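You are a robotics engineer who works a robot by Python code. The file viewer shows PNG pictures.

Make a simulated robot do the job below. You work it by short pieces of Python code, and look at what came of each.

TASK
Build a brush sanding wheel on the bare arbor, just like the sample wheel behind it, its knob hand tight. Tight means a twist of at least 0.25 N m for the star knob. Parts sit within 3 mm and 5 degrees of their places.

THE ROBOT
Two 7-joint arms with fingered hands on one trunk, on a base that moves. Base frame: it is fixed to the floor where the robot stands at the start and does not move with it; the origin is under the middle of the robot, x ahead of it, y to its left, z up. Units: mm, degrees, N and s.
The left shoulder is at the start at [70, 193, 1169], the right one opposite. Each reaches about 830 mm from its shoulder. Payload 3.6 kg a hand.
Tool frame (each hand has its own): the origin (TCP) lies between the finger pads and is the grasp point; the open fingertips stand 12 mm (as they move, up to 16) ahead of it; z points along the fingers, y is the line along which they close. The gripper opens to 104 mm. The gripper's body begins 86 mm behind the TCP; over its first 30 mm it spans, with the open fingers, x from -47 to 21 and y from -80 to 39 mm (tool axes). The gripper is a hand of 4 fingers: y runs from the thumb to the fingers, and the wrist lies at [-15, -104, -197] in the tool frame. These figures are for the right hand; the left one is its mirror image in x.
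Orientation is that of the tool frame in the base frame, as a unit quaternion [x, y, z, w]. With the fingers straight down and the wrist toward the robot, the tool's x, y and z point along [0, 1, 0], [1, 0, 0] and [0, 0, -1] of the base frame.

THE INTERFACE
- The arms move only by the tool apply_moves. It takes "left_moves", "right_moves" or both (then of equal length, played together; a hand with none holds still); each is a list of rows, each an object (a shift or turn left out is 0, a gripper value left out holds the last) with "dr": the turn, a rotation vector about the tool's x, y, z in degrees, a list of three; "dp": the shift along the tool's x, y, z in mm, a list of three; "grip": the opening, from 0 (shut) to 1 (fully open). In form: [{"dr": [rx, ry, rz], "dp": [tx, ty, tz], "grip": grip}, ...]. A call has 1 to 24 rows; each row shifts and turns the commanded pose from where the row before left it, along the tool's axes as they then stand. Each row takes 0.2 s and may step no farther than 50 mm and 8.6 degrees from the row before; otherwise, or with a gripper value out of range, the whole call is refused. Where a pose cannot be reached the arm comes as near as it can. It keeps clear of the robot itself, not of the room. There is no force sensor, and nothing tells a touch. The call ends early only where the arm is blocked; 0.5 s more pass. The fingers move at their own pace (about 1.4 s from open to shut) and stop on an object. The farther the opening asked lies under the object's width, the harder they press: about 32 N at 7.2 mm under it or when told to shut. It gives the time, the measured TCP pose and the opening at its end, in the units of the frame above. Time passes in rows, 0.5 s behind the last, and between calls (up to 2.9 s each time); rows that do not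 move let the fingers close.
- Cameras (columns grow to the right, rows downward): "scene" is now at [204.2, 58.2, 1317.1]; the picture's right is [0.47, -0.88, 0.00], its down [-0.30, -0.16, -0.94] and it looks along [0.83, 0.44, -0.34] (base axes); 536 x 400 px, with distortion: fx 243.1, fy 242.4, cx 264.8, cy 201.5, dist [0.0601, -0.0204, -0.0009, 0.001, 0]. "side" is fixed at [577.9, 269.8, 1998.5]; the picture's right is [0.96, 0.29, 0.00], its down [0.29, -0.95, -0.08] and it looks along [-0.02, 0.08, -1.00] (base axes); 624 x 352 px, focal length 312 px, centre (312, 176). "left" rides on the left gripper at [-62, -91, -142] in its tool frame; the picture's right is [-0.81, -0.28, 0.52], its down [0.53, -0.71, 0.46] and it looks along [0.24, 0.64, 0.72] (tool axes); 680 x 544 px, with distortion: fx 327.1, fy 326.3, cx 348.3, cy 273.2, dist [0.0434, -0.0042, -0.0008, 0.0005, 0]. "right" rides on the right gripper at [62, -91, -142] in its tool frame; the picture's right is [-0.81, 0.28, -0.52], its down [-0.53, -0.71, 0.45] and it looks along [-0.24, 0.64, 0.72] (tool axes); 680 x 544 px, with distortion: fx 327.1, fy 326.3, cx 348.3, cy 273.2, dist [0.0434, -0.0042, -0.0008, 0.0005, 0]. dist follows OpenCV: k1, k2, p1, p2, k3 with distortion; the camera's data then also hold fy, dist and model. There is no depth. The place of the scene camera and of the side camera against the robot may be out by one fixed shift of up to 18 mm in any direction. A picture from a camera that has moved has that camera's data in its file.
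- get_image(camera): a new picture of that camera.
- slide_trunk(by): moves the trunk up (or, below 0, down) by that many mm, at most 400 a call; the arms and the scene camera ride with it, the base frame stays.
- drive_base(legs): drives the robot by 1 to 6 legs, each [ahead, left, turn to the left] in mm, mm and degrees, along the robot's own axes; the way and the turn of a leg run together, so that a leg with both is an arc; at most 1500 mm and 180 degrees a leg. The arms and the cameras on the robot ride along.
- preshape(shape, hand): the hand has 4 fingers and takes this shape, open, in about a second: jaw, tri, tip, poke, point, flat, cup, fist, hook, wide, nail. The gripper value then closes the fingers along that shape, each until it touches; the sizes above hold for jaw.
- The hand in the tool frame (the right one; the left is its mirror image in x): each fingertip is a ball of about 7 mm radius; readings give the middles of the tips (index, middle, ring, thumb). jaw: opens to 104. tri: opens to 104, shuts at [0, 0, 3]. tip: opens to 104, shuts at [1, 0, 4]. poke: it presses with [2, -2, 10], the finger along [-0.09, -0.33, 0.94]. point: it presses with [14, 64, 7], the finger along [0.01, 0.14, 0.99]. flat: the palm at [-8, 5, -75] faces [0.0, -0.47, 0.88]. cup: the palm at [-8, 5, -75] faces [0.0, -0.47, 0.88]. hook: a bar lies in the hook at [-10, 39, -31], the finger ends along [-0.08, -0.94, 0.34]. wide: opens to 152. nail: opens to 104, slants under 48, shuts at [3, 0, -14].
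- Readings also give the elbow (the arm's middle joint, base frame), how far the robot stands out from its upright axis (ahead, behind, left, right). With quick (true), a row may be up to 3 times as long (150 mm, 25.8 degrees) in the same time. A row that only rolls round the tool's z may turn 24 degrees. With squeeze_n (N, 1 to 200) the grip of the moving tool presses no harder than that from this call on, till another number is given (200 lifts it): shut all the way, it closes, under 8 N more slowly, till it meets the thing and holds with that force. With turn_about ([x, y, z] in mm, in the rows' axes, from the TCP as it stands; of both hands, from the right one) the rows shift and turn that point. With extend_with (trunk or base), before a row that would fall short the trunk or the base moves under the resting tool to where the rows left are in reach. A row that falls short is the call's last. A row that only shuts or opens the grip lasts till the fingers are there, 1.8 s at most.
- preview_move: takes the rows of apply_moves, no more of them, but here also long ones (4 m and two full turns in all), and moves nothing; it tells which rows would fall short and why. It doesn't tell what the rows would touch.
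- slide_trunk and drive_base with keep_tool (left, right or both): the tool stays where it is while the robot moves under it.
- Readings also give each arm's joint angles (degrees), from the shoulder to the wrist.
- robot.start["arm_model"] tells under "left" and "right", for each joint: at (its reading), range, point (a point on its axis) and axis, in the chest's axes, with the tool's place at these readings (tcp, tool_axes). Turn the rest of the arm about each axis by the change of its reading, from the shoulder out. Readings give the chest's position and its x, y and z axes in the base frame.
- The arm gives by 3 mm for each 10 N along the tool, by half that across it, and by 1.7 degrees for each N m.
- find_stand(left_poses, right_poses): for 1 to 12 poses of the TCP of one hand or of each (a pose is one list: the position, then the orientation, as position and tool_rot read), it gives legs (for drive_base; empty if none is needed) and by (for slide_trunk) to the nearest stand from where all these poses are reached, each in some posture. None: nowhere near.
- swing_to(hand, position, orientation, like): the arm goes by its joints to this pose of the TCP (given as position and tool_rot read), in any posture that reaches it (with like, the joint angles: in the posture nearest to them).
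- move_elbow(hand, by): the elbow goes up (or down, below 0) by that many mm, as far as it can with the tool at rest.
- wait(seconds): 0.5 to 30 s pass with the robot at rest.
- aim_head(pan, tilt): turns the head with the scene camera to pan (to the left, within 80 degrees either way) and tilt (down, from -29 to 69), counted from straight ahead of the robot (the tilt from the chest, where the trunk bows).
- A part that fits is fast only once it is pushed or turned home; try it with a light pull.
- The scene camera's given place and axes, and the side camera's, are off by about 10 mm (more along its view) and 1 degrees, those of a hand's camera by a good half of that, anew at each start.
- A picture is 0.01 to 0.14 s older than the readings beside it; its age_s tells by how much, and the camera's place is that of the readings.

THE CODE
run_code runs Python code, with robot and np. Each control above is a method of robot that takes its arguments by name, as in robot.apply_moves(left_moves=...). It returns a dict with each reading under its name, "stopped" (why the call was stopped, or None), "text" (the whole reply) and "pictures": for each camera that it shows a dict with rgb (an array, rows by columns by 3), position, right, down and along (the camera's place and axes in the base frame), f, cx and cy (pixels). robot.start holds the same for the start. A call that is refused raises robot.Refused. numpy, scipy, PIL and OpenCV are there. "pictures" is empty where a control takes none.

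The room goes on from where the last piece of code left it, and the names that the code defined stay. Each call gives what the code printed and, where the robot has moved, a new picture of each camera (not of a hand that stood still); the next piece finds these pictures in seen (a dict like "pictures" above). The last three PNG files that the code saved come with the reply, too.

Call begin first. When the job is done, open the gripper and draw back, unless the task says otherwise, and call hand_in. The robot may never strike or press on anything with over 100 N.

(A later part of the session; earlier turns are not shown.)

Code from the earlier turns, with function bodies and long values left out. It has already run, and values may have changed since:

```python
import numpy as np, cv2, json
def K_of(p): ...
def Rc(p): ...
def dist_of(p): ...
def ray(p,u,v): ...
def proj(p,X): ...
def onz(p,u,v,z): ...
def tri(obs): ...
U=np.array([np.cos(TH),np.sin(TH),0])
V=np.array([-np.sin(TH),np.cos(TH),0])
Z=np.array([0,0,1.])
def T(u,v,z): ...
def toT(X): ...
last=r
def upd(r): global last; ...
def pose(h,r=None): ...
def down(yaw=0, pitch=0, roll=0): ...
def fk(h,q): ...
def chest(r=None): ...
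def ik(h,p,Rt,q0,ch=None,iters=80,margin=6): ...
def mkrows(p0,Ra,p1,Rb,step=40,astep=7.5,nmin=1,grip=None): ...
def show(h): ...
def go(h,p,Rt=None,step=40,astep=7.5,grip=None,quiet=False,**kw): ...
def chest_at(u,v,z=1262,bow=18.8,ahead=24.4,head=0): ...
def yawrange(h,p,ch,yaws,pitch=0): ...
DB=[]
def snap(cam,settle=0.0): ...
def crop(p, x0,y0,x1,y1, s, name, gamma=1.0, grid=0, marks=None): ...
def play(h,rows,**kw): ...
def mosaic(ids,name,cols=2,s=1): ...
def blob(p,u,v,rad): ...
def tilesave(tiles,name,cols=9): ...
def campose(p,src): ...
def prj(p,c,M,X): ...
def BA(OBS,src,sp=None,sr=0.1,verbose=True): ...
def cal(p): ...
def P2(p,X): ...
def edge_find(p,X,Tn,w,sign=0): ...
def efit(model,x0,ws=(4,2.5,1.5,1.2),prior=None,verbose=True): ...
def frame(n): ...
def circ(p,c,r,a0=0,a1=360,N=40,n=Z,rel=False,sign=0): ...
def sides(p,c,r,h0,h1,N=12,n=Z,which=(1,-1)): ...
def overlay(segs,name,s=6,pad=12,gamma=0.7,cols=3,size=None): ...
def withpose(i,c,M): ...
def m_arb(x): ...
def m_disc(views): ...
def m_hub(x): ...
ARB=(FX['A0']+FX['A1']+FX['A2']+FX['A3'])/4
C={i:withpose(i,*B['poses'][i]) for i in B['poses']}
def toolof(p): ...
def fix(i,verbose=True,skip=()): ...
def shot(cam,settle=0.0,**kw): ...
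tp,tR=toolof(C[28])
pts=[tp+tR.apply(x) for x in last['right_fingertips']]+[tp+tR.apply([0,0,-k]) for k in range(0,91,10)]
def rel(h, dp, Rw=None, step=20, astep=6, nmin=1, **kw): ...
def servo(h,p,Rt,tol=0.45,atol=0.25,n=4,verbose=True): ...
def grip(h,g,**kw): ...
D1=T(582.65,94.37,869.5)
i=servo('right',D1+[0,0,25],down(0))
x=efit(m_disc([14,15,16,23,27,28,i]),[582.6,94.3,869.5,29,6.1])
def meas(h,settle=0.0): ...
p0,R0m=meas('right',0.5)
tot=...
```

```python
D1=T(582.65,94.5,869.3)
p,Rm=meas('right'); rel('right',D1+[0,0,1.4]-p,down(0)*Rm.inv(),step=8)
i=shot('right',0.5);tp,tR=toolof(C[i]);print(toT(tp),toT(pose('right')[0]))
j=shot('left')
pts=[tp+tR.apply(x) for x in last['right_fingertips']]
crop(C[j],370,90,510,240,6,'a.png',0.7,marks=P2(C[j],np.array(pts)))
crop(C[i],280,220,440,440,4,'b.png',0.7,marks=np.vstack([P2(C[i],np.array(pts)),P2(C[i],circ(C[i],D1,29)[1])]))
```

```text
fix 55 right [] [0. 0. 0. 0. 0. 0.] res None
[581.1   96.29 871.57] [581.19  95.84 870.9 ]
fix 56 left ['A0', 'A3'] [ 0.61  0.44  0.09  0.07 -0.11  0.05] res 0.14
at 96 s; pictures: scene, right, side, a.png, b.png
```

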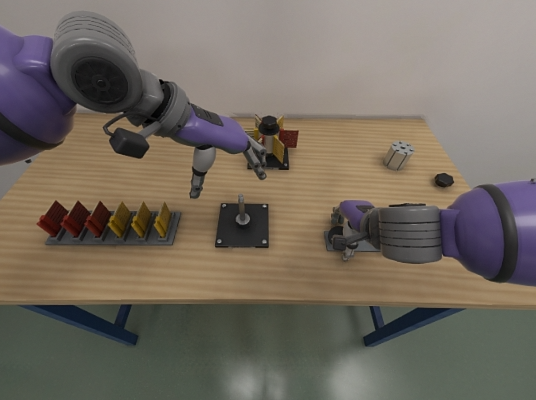

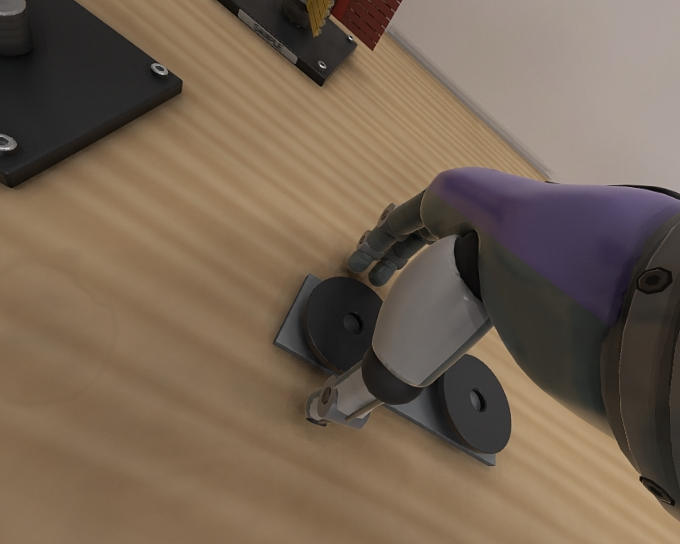

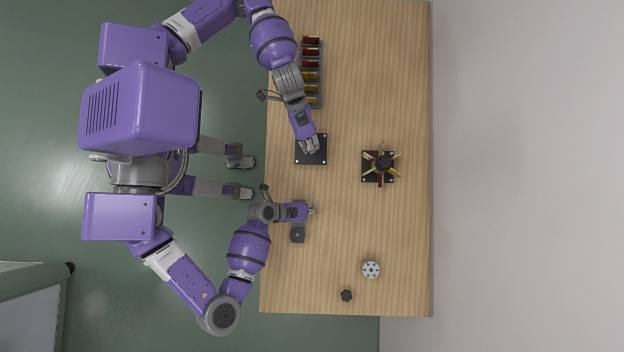

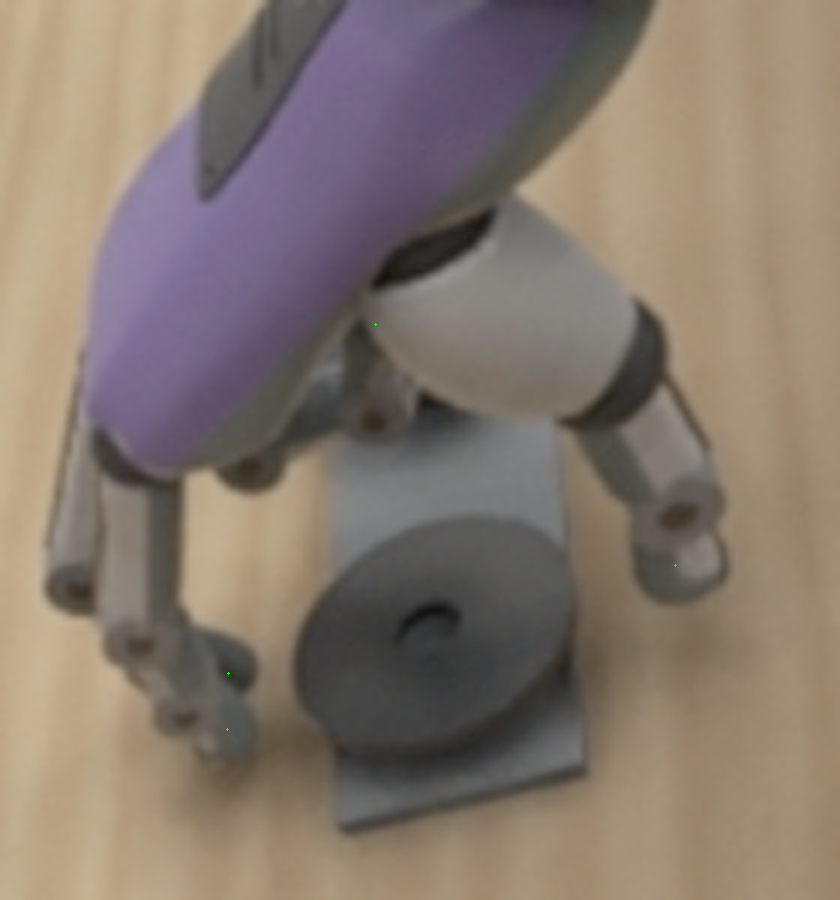

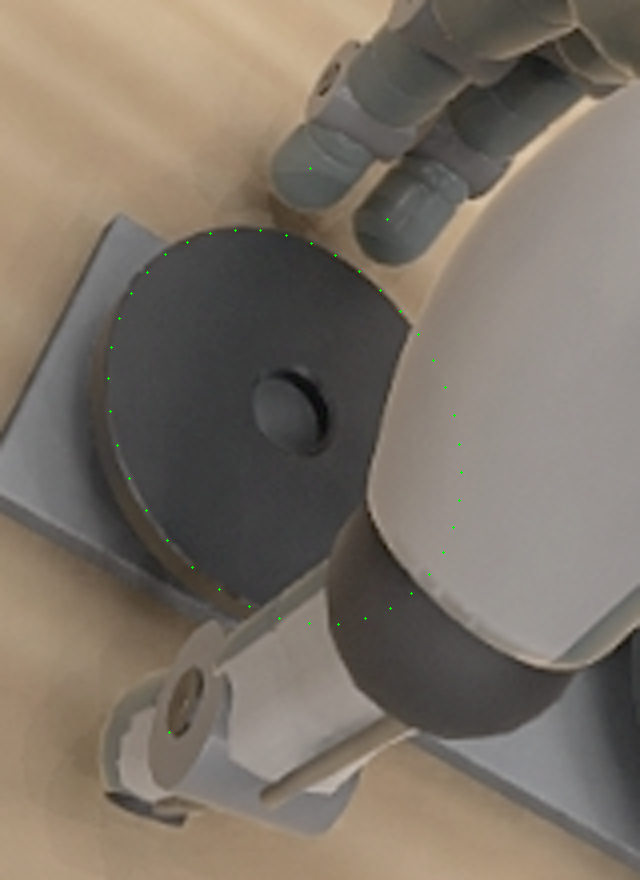

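```python
rel('right',T(1.3,-1.8,-0.7))
i=shot('right',0.5);tp,tR=toolof(C[i]);print(toT(tp),toT(pose('right')[0]))
grip('right',0.62)
grip('right',0.0,squeeze_n=14)
i=shot('right',0.5);tp,tR=toolof(C[i]);print(toT(tp),toT(pose('right')[0]),last['right_fingertips'])
j=shot('left')
pts=[tp+tR.apply(x) for x in last['right_fingertips']]
crop(C[j],370,90,510,240,6,'a.png',0.7,marks=P2(C[j],np.array(pts)))
crop(C[i],280,220,440,440,4,'b.png',0.7,marks=np.vstack([P2(C[i],np.array(pts)),P2(C[i],circ(C[i],D1,29)[1])]))
```

```text
fix 57 right ['S3'] [ 0.02  0.04  0.08  0.01 -0.01  0.01] res 0.02
[582.97  93.15 871.32] [583.68  92.46 871.2 ]
  gap 63.1 [[8.8, 38.3, 3.5], [-9.3, 38.4, 3.8], [-25.2, -7.1, -54.7], [-0.4, -39.4, 3.0]]
  gap 51.3 [[8.8, 33.1, 4.2], [-8.8, 32.4, 4.7], [-24.7, -7.0, -57.6], [-0.2, -33.9, 2.5]]
fix 58 right ['S3'] [ 0.01  0.1   0.11  0.02 -0.02  0.02] res 0.03
[583.06  93.37 871.36] [583.71  92.55 871.3 ] [[8.7, 32.3, 3.8], [-9.6, 31.2, 3.4], [-24.7, -6.4, -62.1], [-0.2, -33.9, 2.5]]
fix 59 left ['A0', 'A3'] [ 0.57  0.44  0.09  0.07 -0.1   0.04] res 0.11
at 99 s; pictures: scene, right, side, a.png, b.png
```

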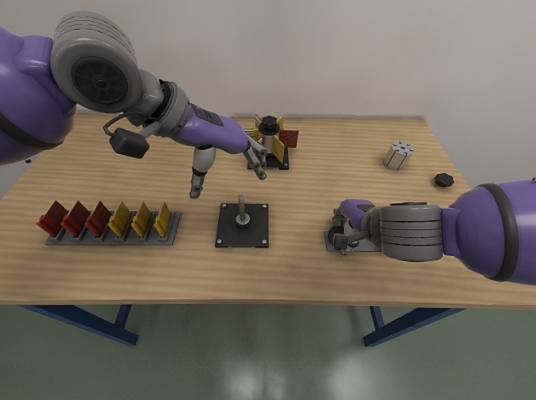

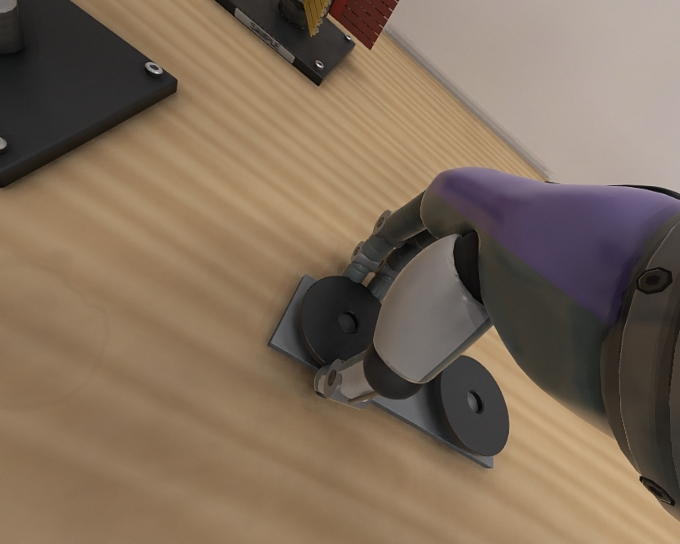

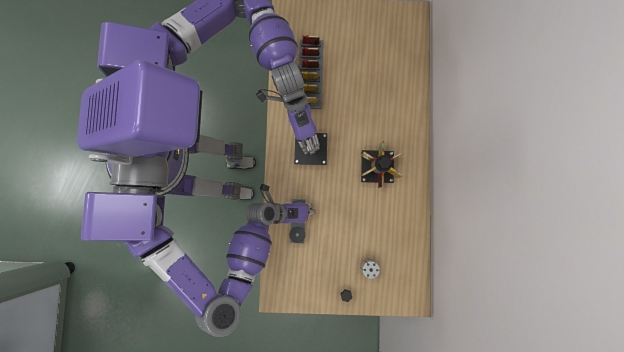

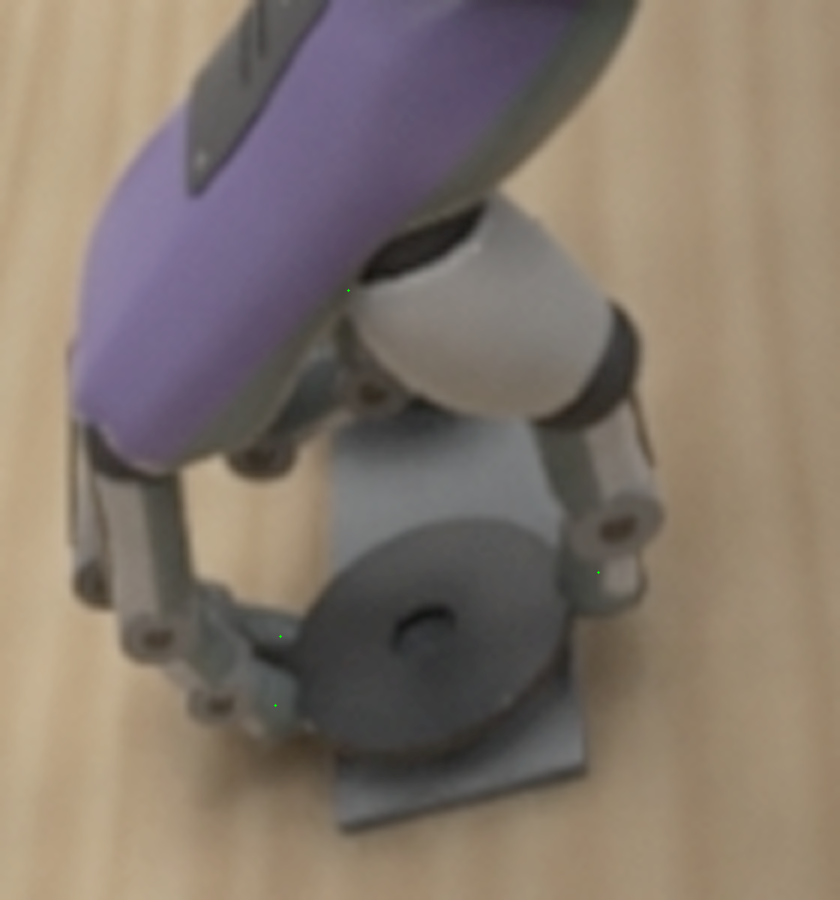

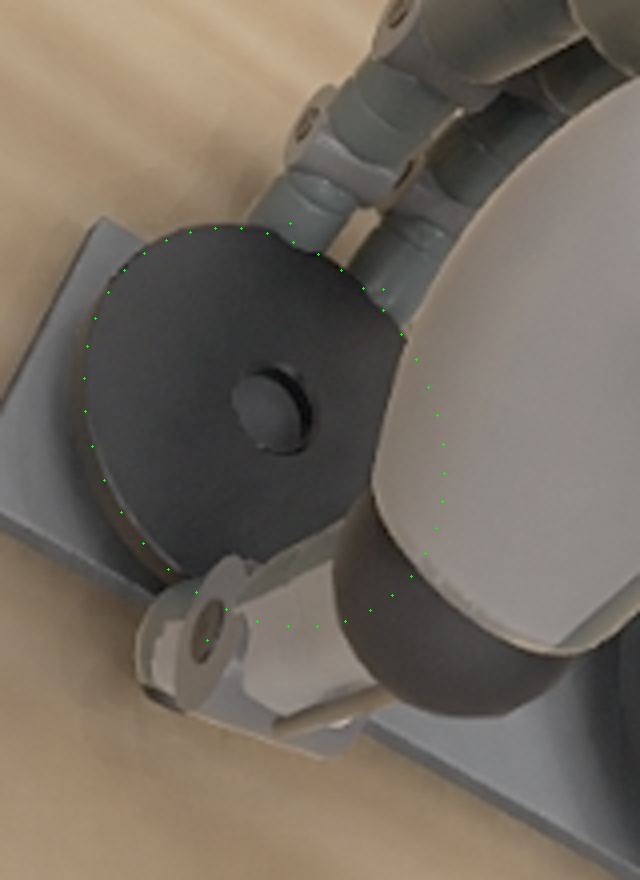

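```python
rel('right',[0,0,15],step=4);rel('right',[0,0,45],step=12)
i=shot('right',0.5);tp,tR=toolof(C[i]);print(toT(tp),toT(pose('right')[0]),last['right_fingertips'],last['right_finger_gap'])
j=shot('left')
def nrm(a,b): 
    n=Z+U*np.tan(np.radians(a))+V*np.tan(np.radians(b)); return n/np.linalg.norm(n)
cg=tp+[0,0,-2]
crop(C[j],360,40,510,200,6,'a.png',0.7,marks=P2(C[j],circ(C[j],cg,29)[1]))
crop(C[i],280,220,440,440,4,'b.png',0.7,marks=P2(C[i],circ(C[i],cg,29)[1]))
```

```text
fix 60 right ['A3', 'S3'] [ 0.18  0.03 -0.09 -0.01  0.05 -0.08] res 0.16
[582.77  91.82 928.47] [582.67  92.53 928.2 ] [[8.7, 32.3, 3.8], [-9.6, 31.2, 3.4], [-24.1, -4.2, -65.4], [-0.2, -33.9, 2.5]] 48.9
fix 61 left ['A0', 'A3'] [ 0.56  0.44  0.08  0.07 -0.1   0.05] res 0.13
at 102 s; pictures: scene, right, side, a.png, b.png
```

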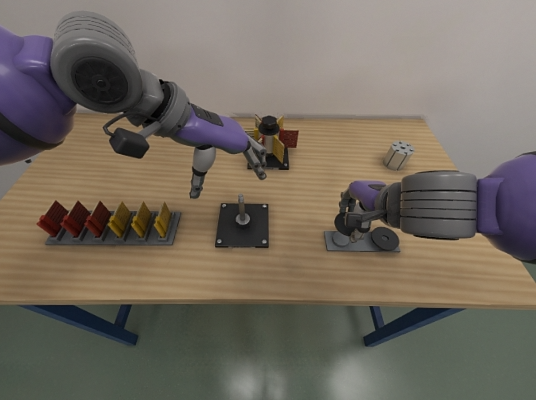

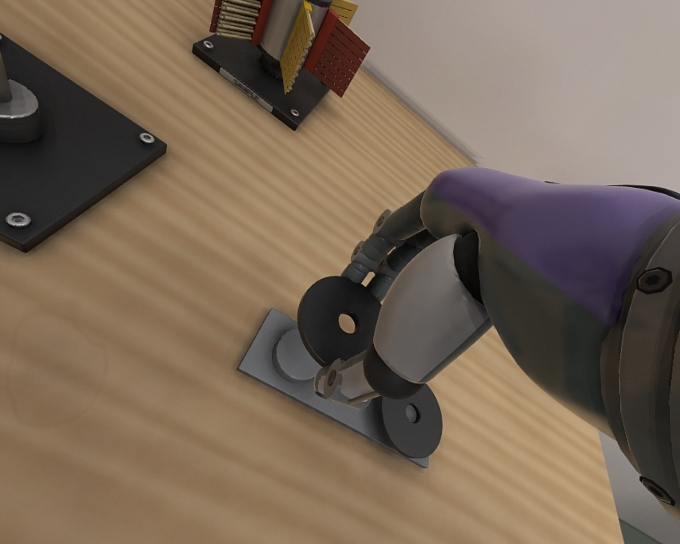

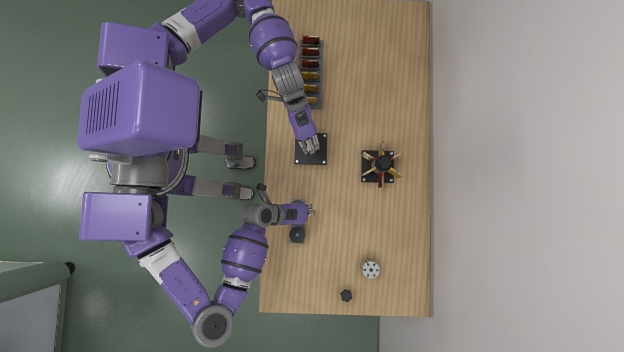

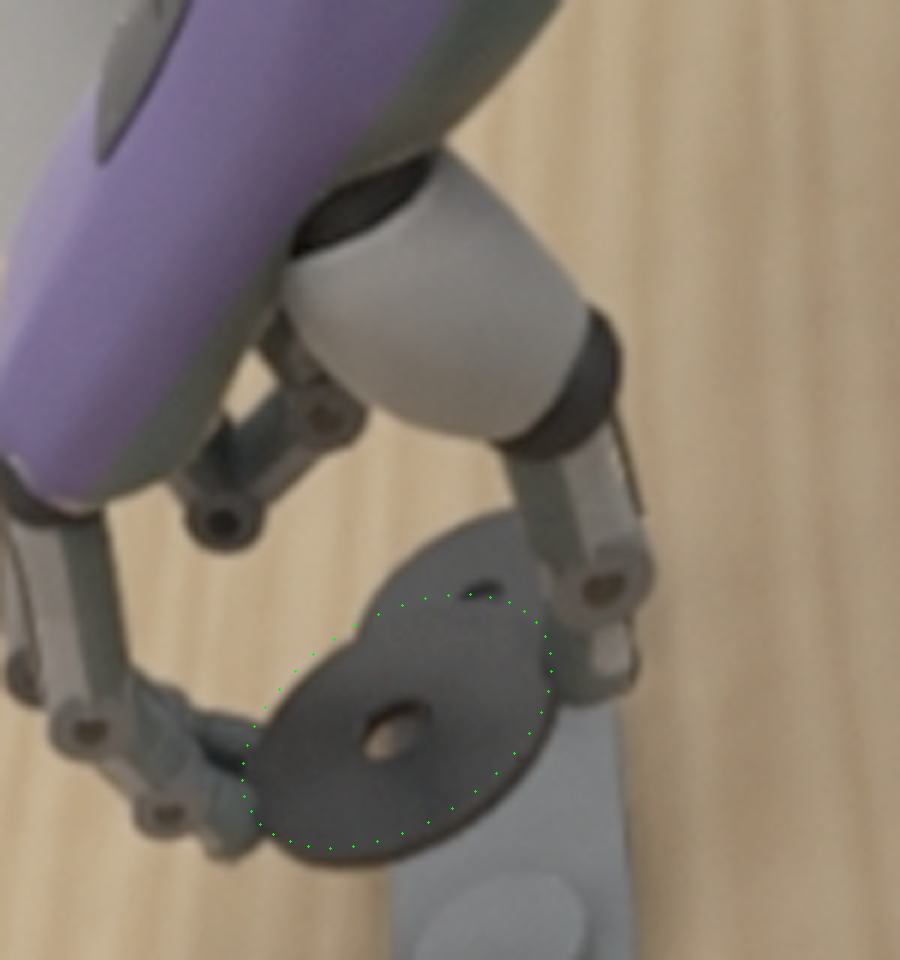

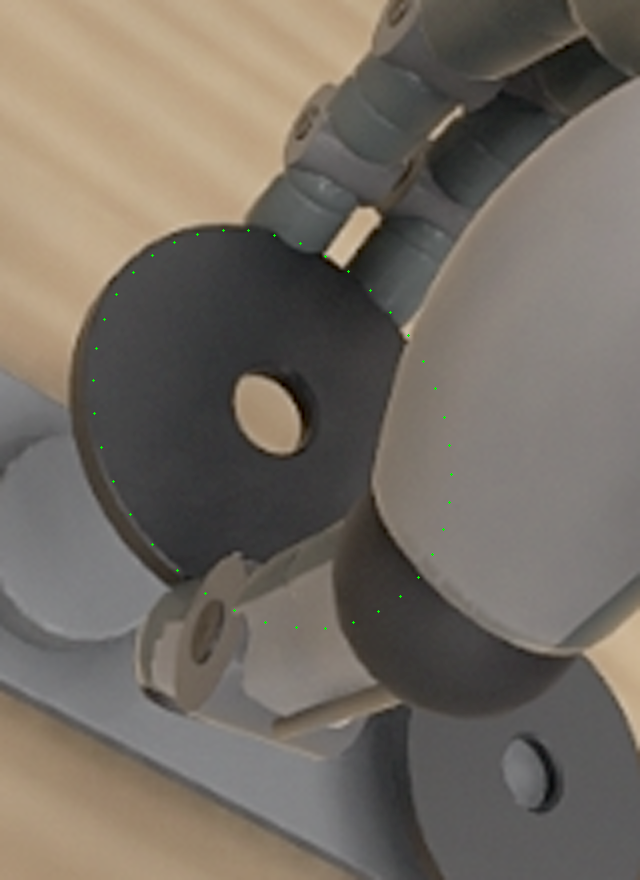

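```python
def m_held_disc(views,th=4.0):
    def m(x):
        c=T(*x[:3]);n=nrm(x[3],x[4]);out=[]
        for i in views:
            p=C[i]
            if DB[i]['cam']=='right':
                out+=[circ(p,c,29,-150,-80,12,n=n,rel=True),circ(p,c-th*n,29,-75,5,14,n=n,rel=True),circ(p,c,6.4,-75,75,10,n=n,rel=True),circ(p,c-th*n,6.4,110,250,10,n=n,rel=True)]
            else:
                out+=[circ(p,c,29,130,230,12,n=n,rel=True),circ(p,c-th*n,29,-50,50,14,n=n,rel=True),circ(p,c,6.4,-60,60,6,n=n,rel=True)]
        return out
    return m
tp,tR=toolof(C[60])
x=efit(m_held_disc([60]),np.r_[toT(tp)+[-0.4,1.4,-2.1],0,0],ws=(2.5,1.5,1.2),prior=[3,3,0.5,1,1])
overlay(m_held_disc([60])(x),'a.png',size=600)
HELD=tR.inv().apply(T(*x[:3])-tp);print(HELD)
go('left',T(660,500,1010),down(-80,5),step=25,astep=6)
go('right',T(590,110,1000),down(0),step=15)
go('right',ARB+[0,0,985]-down(0).apply(HELD)*[1,1,0],down(0),step=20)
i=shot('right',0.5);tp,tR=toolof(C[i]);print('disc',toT(tp+tR.apply(HELD)-ARB))
j=shot('left')
```

```text
fit [583.01  93.35 926.33  -0.59   0.93] n 49 mad 0.12
[1.53 0.26 2.14]
left T [ 664.69  502.62 1009.5 ] yaw -80.3 z [0.018, -0.089, -0.996] gap 104.0 q [83.5, 60.1, -64.7, 85.3, 114.6, -70.9, -63.8] t 104.2
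   err [ 4.69  2.62 -0.5 ] 0.39 deg
right T [ 589.81  110.69 1000.2 ] yaw -0.3 z [0.004, 0.001, -1.0] gap 48.9 q [107.5, 56.9, -101.2, 136.5, -137.4, 78.0, -92.5] t 105.5
   err [-0.19  0.69  0.2 ] 0.43 deg
right T [623.05 316.31 988.9 ] yaw 0.2 z [0.003, -0.0, -1.0] gap 48.9 q [103.7, 14.9, -97.8, 110.7, -134.7, 88.6, -80.8] t 108.2
   err [2.29 1.21 3.9 ] 0.28 deg
fix 62 right ['A0', 'A1', 'A3', 'S0'] [ 0.15 -0.01 -0.49  0.02 -0.   -0.  ] res 0.23
disc [  2.28  -0.04 986.38]
fix 63 left ['A0', 'A1'] [ 0.15  0.28  0.14  0.02 -0.03  0.04] res 0.23
at 109 s; pictures: scene, right, left, side, a.png
```

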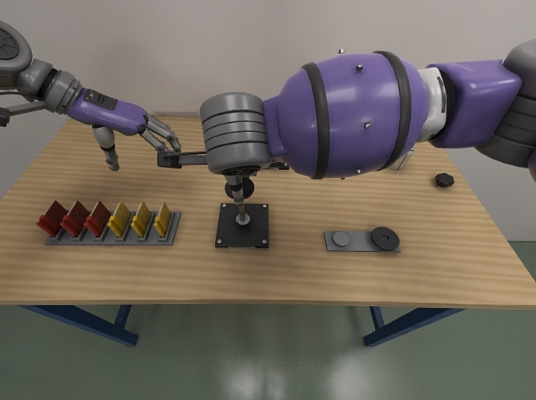

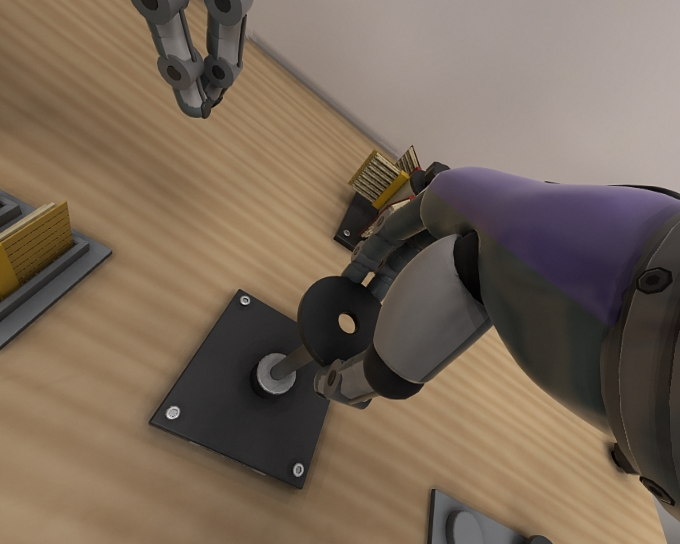

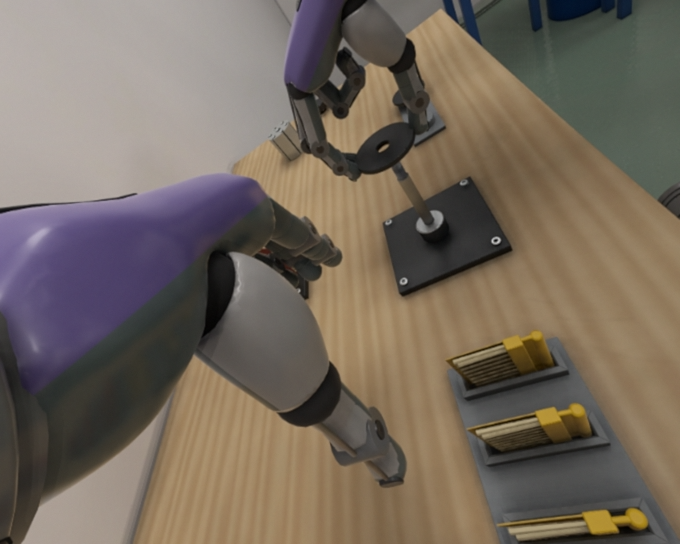

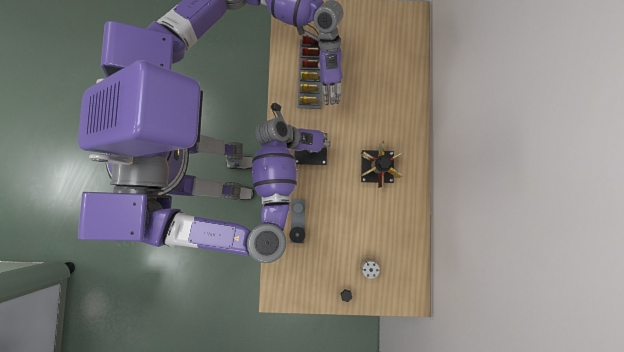

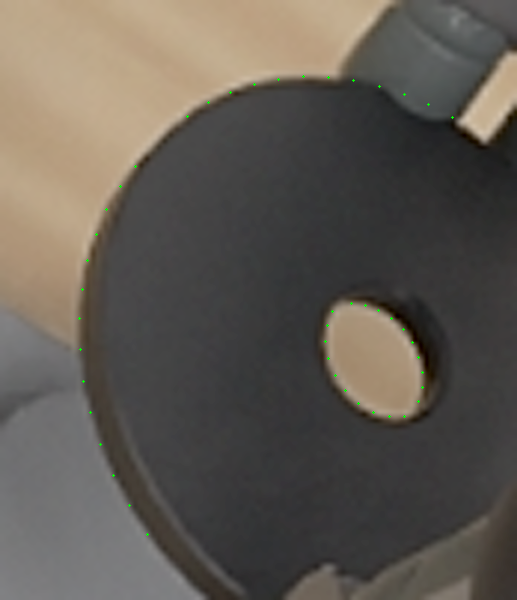

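```python
def chk_disc(name='a.png'):
    i=shot('right',0.5,verbose=False);tp,tR=toolof(C[i]);c=tp+tR.apply(HELD)
    j=shot('left',verbose=False)
    x=efit(m_held_disc([i,j]),np.r_[toT(c),0,0],ws=(2,1.5,1.2),prior=[3,3,3,1,1],verbose=False)
    print('by tool',toT(c-ARB),'stereo',x[:3]-toT(ARB),x[3:])
    overlay(m_held_disc([i,j])(x)+[circ(C[k],ARB+[0,0,964.4],4.5,N=12) for k in (i,j)],name,size=600,pad=25)
    return (c+T(*x[:3]))/2-ARB
rel('right',T(-2.0,0,-15),step=6)
e=chk_disc()
```

```text
by tool [ -0.06   0.6  970.18] stereo [ -0.33   0.7  970.36] [-0.67 -0.08]
at 110 s; pictures: scene, right, side, a.png
```

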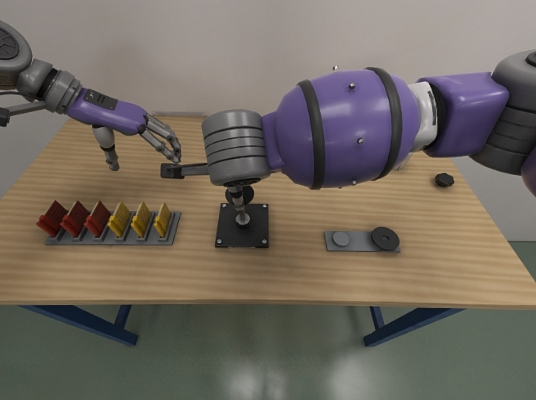

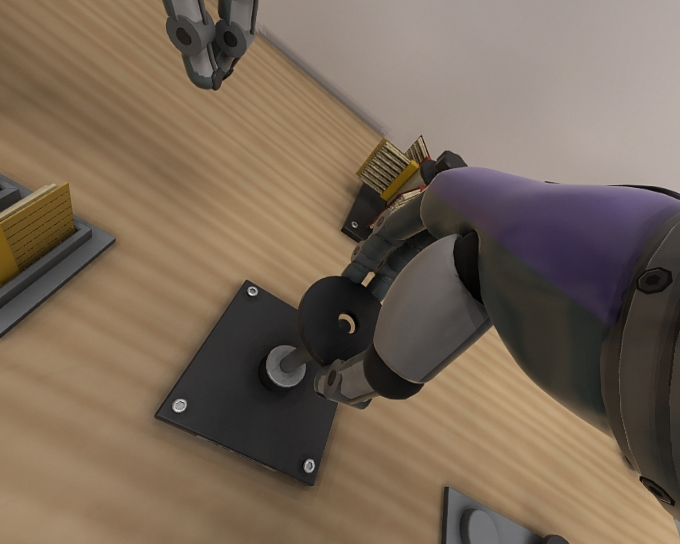

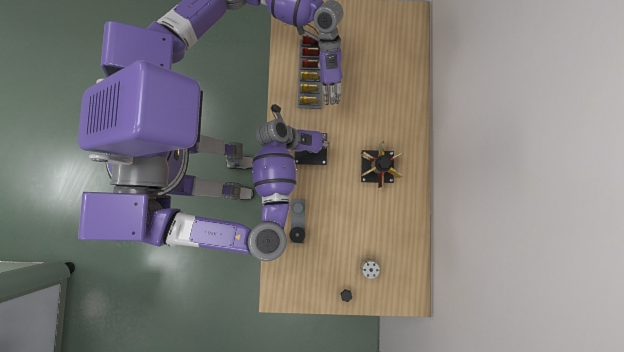

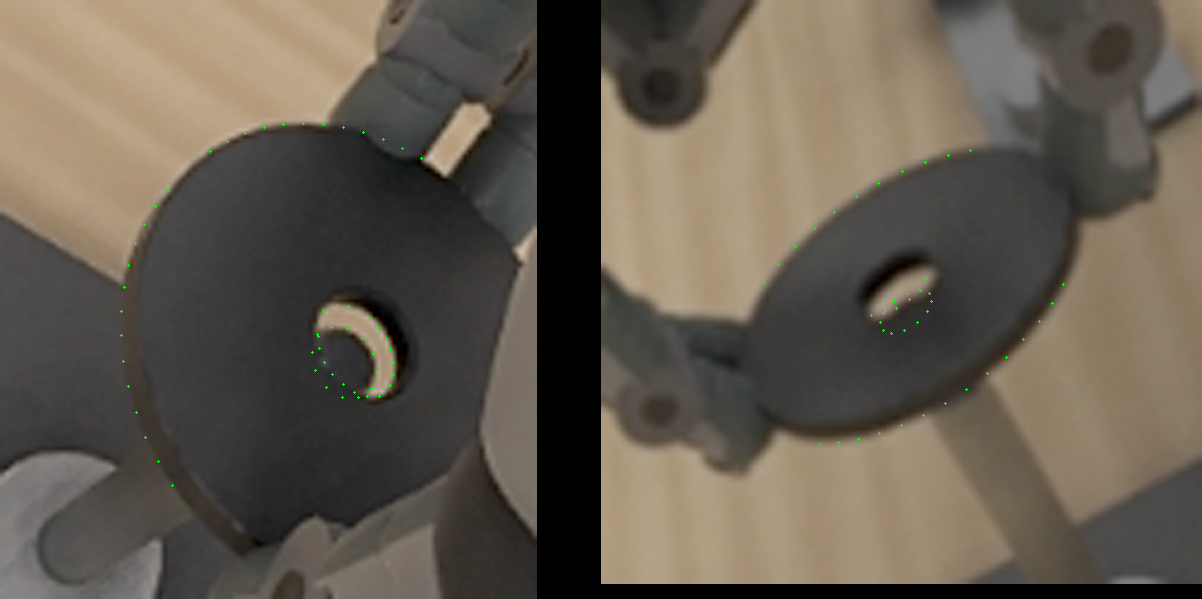

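```python
rel('right',T(0.1,-0.5,-12),step=3)
e=chk_disc('a.png')
if np.hypot(e[0],e[1])<1.3 and e[2]<960:
    rel('right',[-e[0]*0.7,-e[1]*0.7,-12],step=2)
    e=chk_disc('b.png')
```

```text
by tool [ -0.73  -0.1  957.91] stereo [ -1.03   0.04 957.93] [-0.58 -0.37]
by tool [  0.1   -1.03 945.22] stereo [  0.1   -0.53 945.51] [-0.73 -0.7 ]
at 114 s; pictures: scene, right, side, a.png, b.png
```

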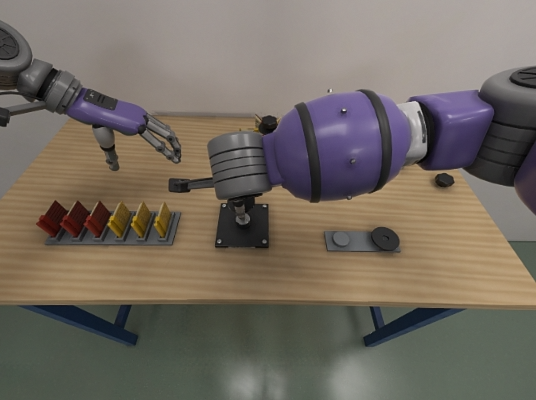

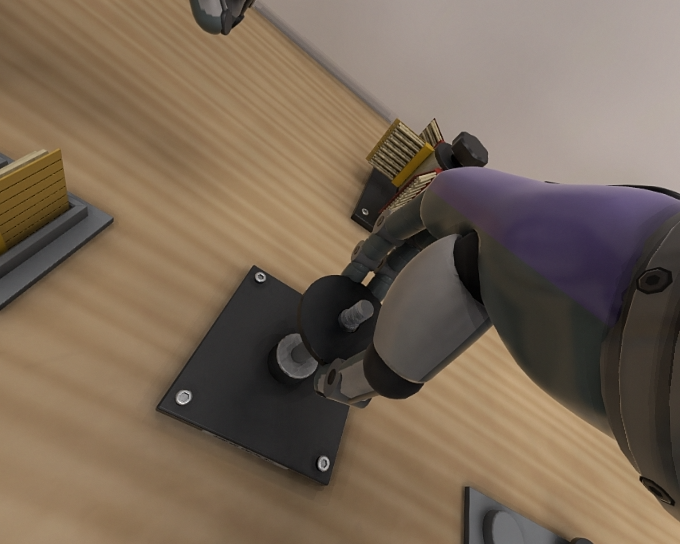

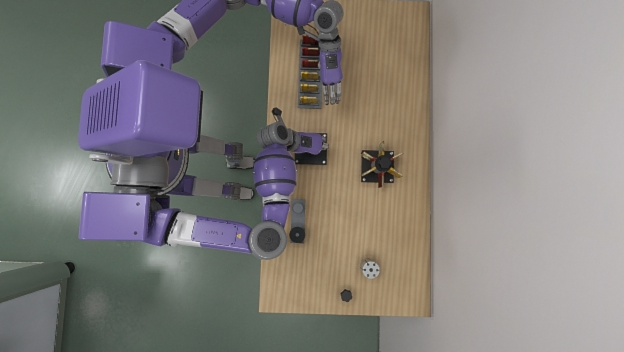

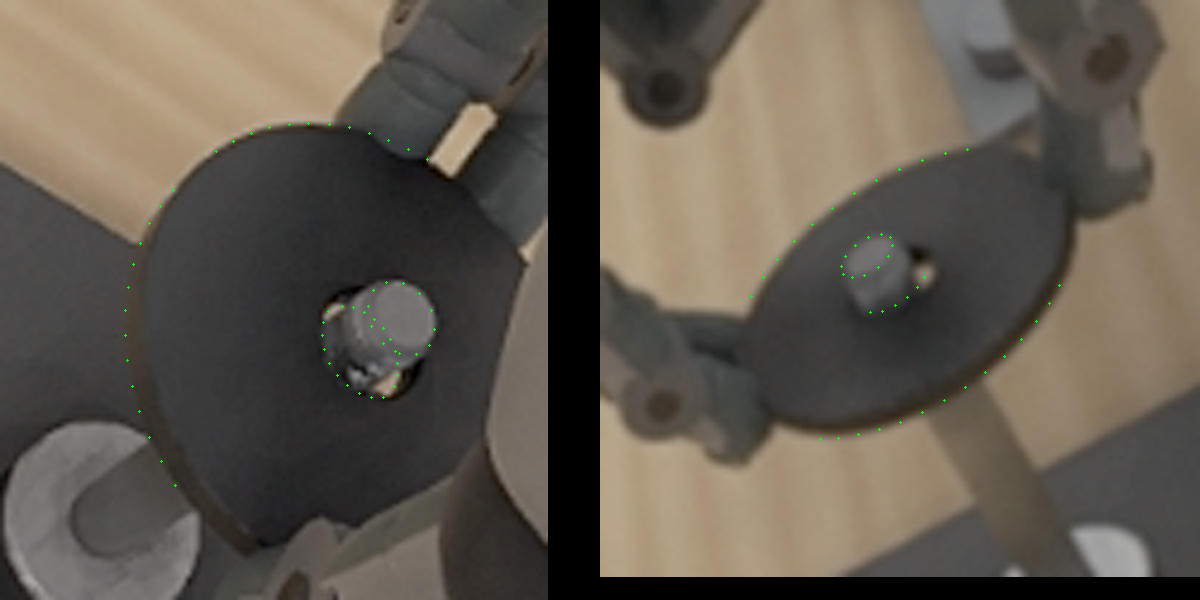

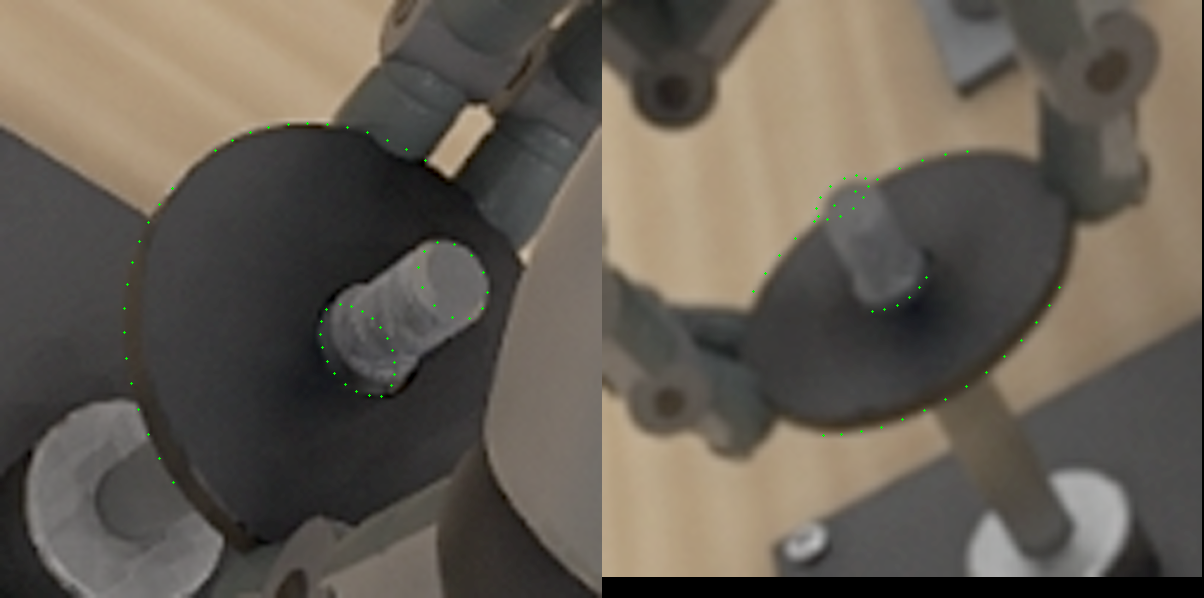

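```python
rel('right',T(0,0.6,-20),step=4)
e=chk_disc('a.png')
rel('right',[-e[0]*0.7,-e[1]*0.7,-20],step=4)
e=chk_disc('a.png')
j=len(DB)-1
crop(C[j],330,60,500,260,5,'b.png',0.7,marks=P2(C[j],circ(C[j],ARB+[0,0,964.4],4.5,N=12)[1]))
```

```text
by tool [  0.09  -0.52 925.98] stereo [ -0.12  -0.18 926.44] [-0.16 -0.75]
by tool [  0.53  -0.36 905.15] stereo [ -0.17   0.16 905.82] [-0.18 -0.87]
at 118 s; pictures: scene, right, side, a.png, b.png
```

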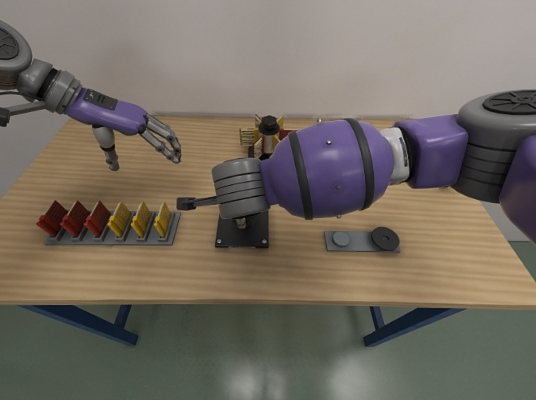

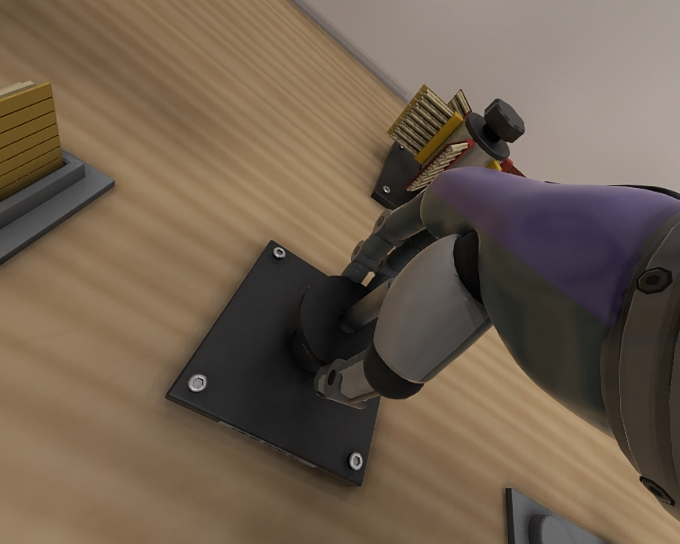

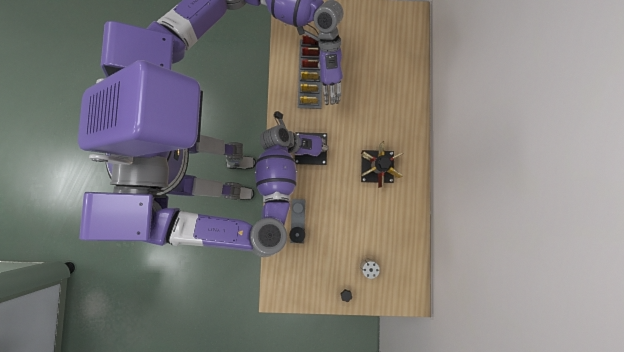

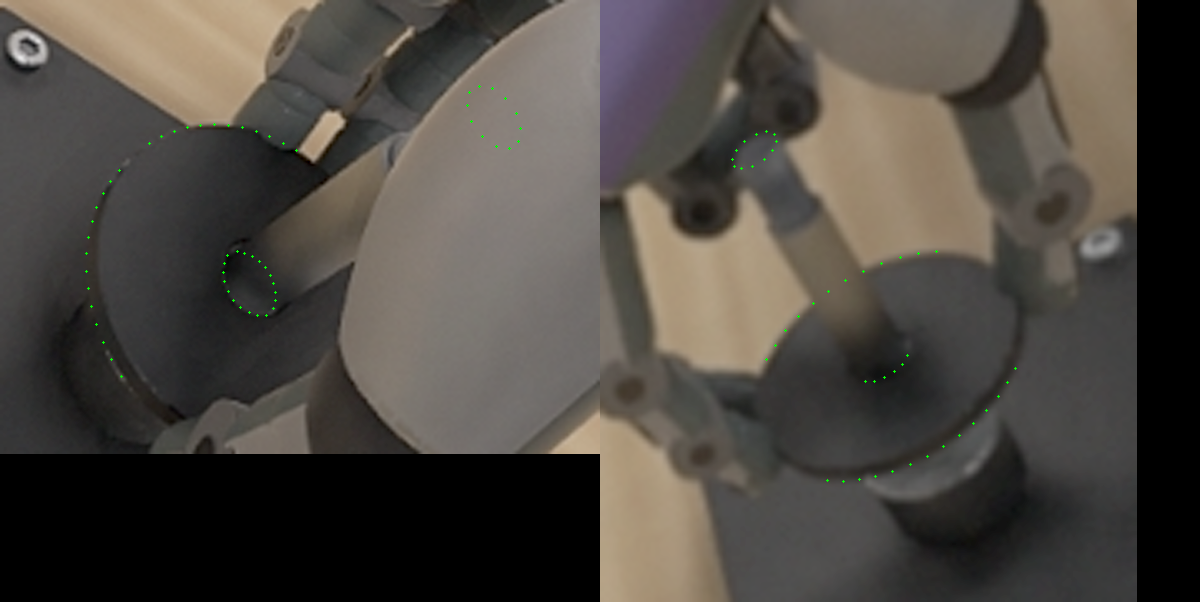

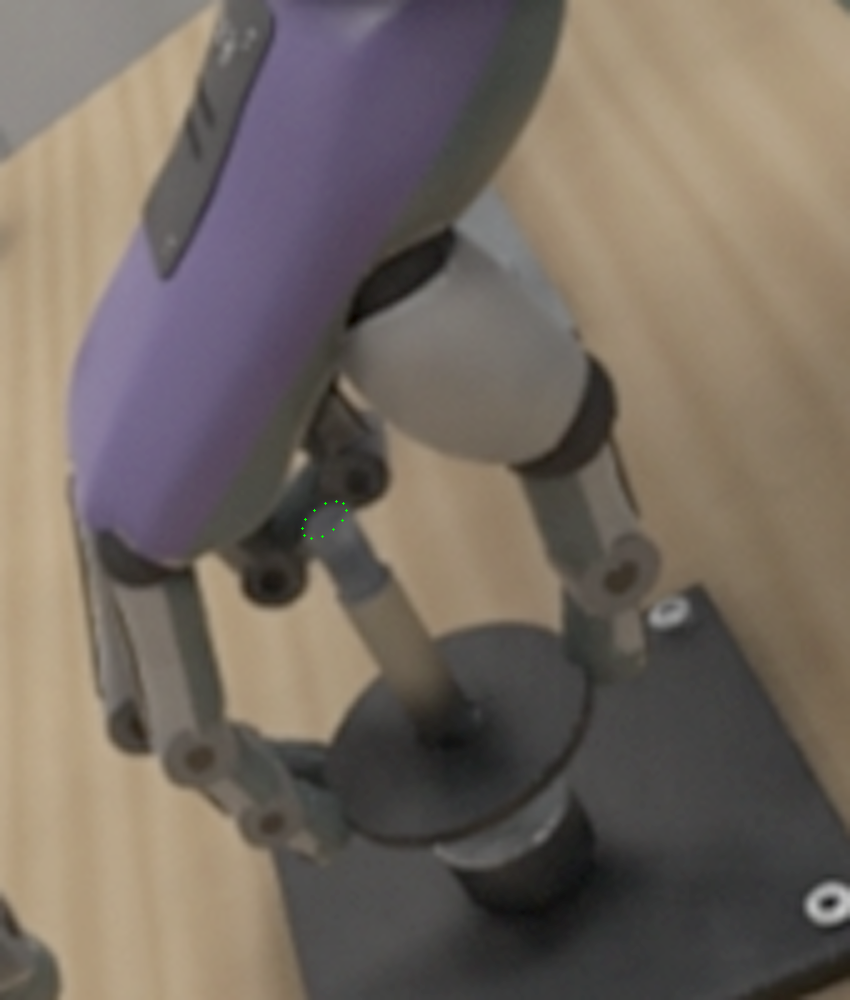

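```python
rel('right',T(-0.2,0.2,-12),step=3)
e=chk_disc('a.png')
grip('right',0.68)
rel('right',[0,0,105],step=15)
i=shot('right',0.5);j=shot('left')
x=efit(m_disc([i,j]),[621,316.6,883.3,29,6.3],ws=(2,1.5,1.2))
overlay(m_disc([i,j])(x),'b.png',size=600,pad=30)
```

```text
by tool [  1.05   0.01 892.95] stereo [  0.14   0.44 893.95] [-0.16 -0.7 ]
  gap 70.8 [[8.5, 41.5, 4.4], [-9.7, 42.5, 4.1], [-24.7, -8.3, -56.0], [0.2, -44.0, 2.6]]
fix 76 right ['A0', 'A1', 'A2', 'A3', 'S0'] [ 0.78 -0.17 -0.52 -0.   -0.03 -0.05] res 0.16
fix 77 left ['A0', 'A1'] [ 0.17  0.28  0.16  0.02 -0.03  0.04] res 0.26
fit [620.68 316.78 886.32  28.16   7.78] n 72 mad 0.20
at 124 s; pictures: scene, right, side, a.png, b.png
```

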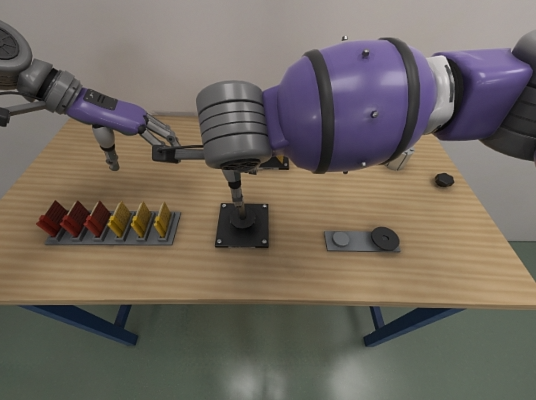

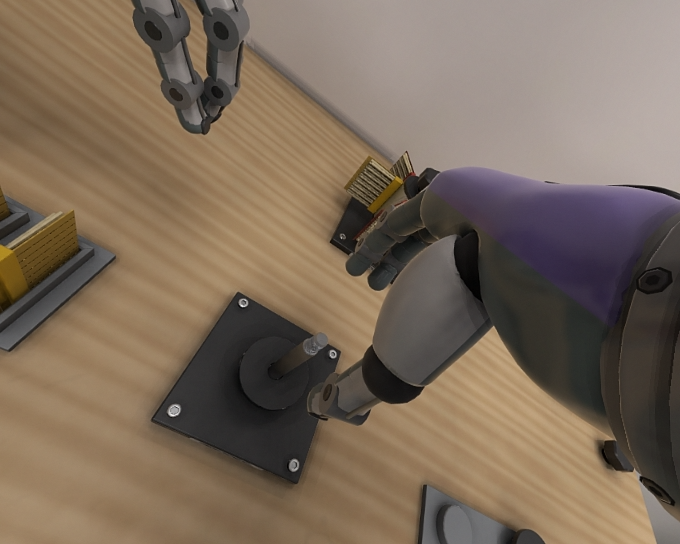

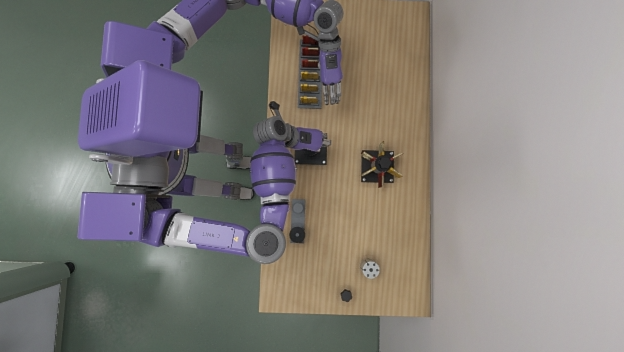

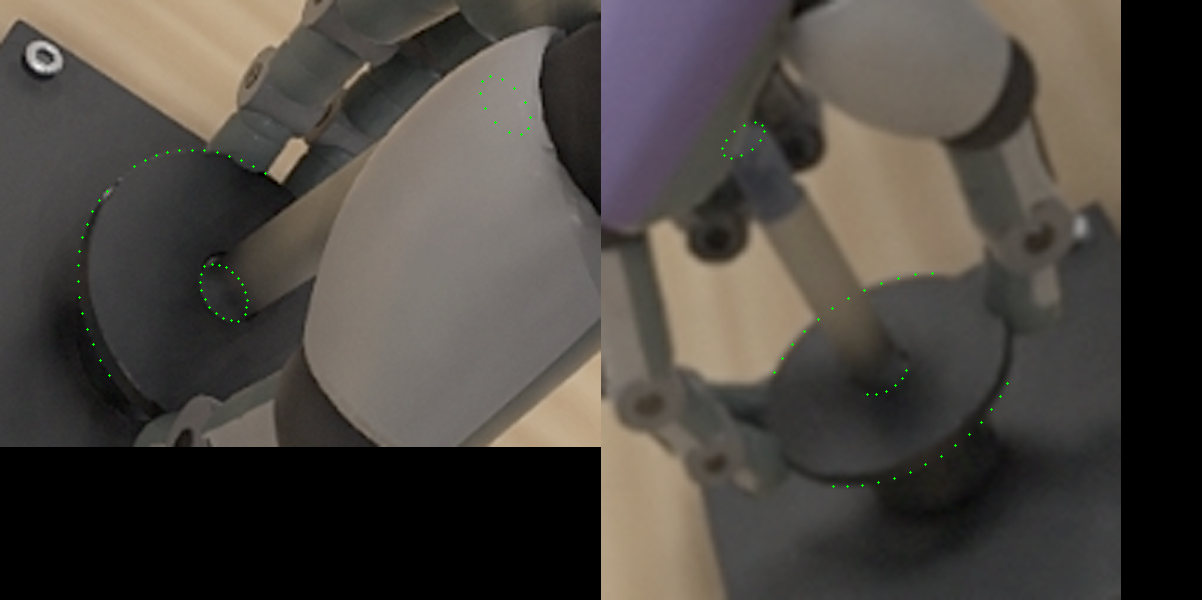

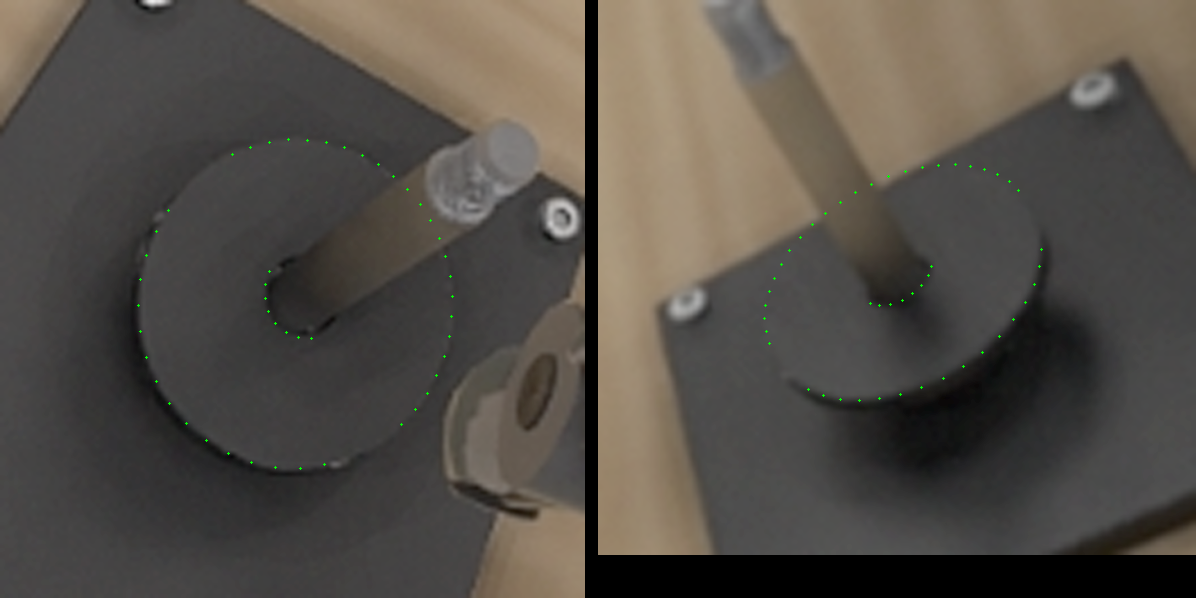

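```python
mt=lambda x:[circ(C[k],T(*x[:3]),x[3],N=60) for k in (76,77)]
x=efit(mt,[621,316.6,883.3,28.7],ws=(1.5,1.2,1.0));overlay(mt(x),'a.png',size=600)
HUB=T(844.5,-108.7,909.5)
for ch,nm in [(chest(),'now'),(chest_at(170,257,1179,28,53),'low'),(chest_at(240,157),'drive')]:
    for z in (897,990):
        print(nm,z,[ (lambda s:(s[0].round(0).tolist(),round(s[1],1)))(ik('right',HUB*[1,1,0]+[0,0,z],down(y),[70,50,-60,80,-110,60,-130],ch)) for y in (-30,)])
print(toT(last['chest position']))
```

```text
fit [621.2  316.45 883.28  28.95] n 87 mad 0.28
now 897 [([97.0, 37.0, -101.0, 49.0, -119.0, 46.0, -119.0], np.float64(0.0))]
now 990 [([106.0, 42.0, -99.0, 58.0, -117.0, 56.0, -121.0], np.float64(0.0))]
low 897 [([114.0, 47.0, -97.0, 69.0, -122.0, 59.0, -116.0], np.float64(0.0))]
low 990 [([122.0, 49.0, -94.0, 71.0, -118.0, 68.0, -122.0], np.float64(0.0))]
drive 897 [([98.0, 42.0, -103.0, 82.0, -136.0, 62.0, -91.0], np.float64(0.0))]
drive 990 [([107.0, 46.0, -100.0, 89.0, -128.0, 71.0, -97.0], np.float64(0.0))]
[ 196.61  259.   1260.1 ]
at 124 s; pictures: a.png
```

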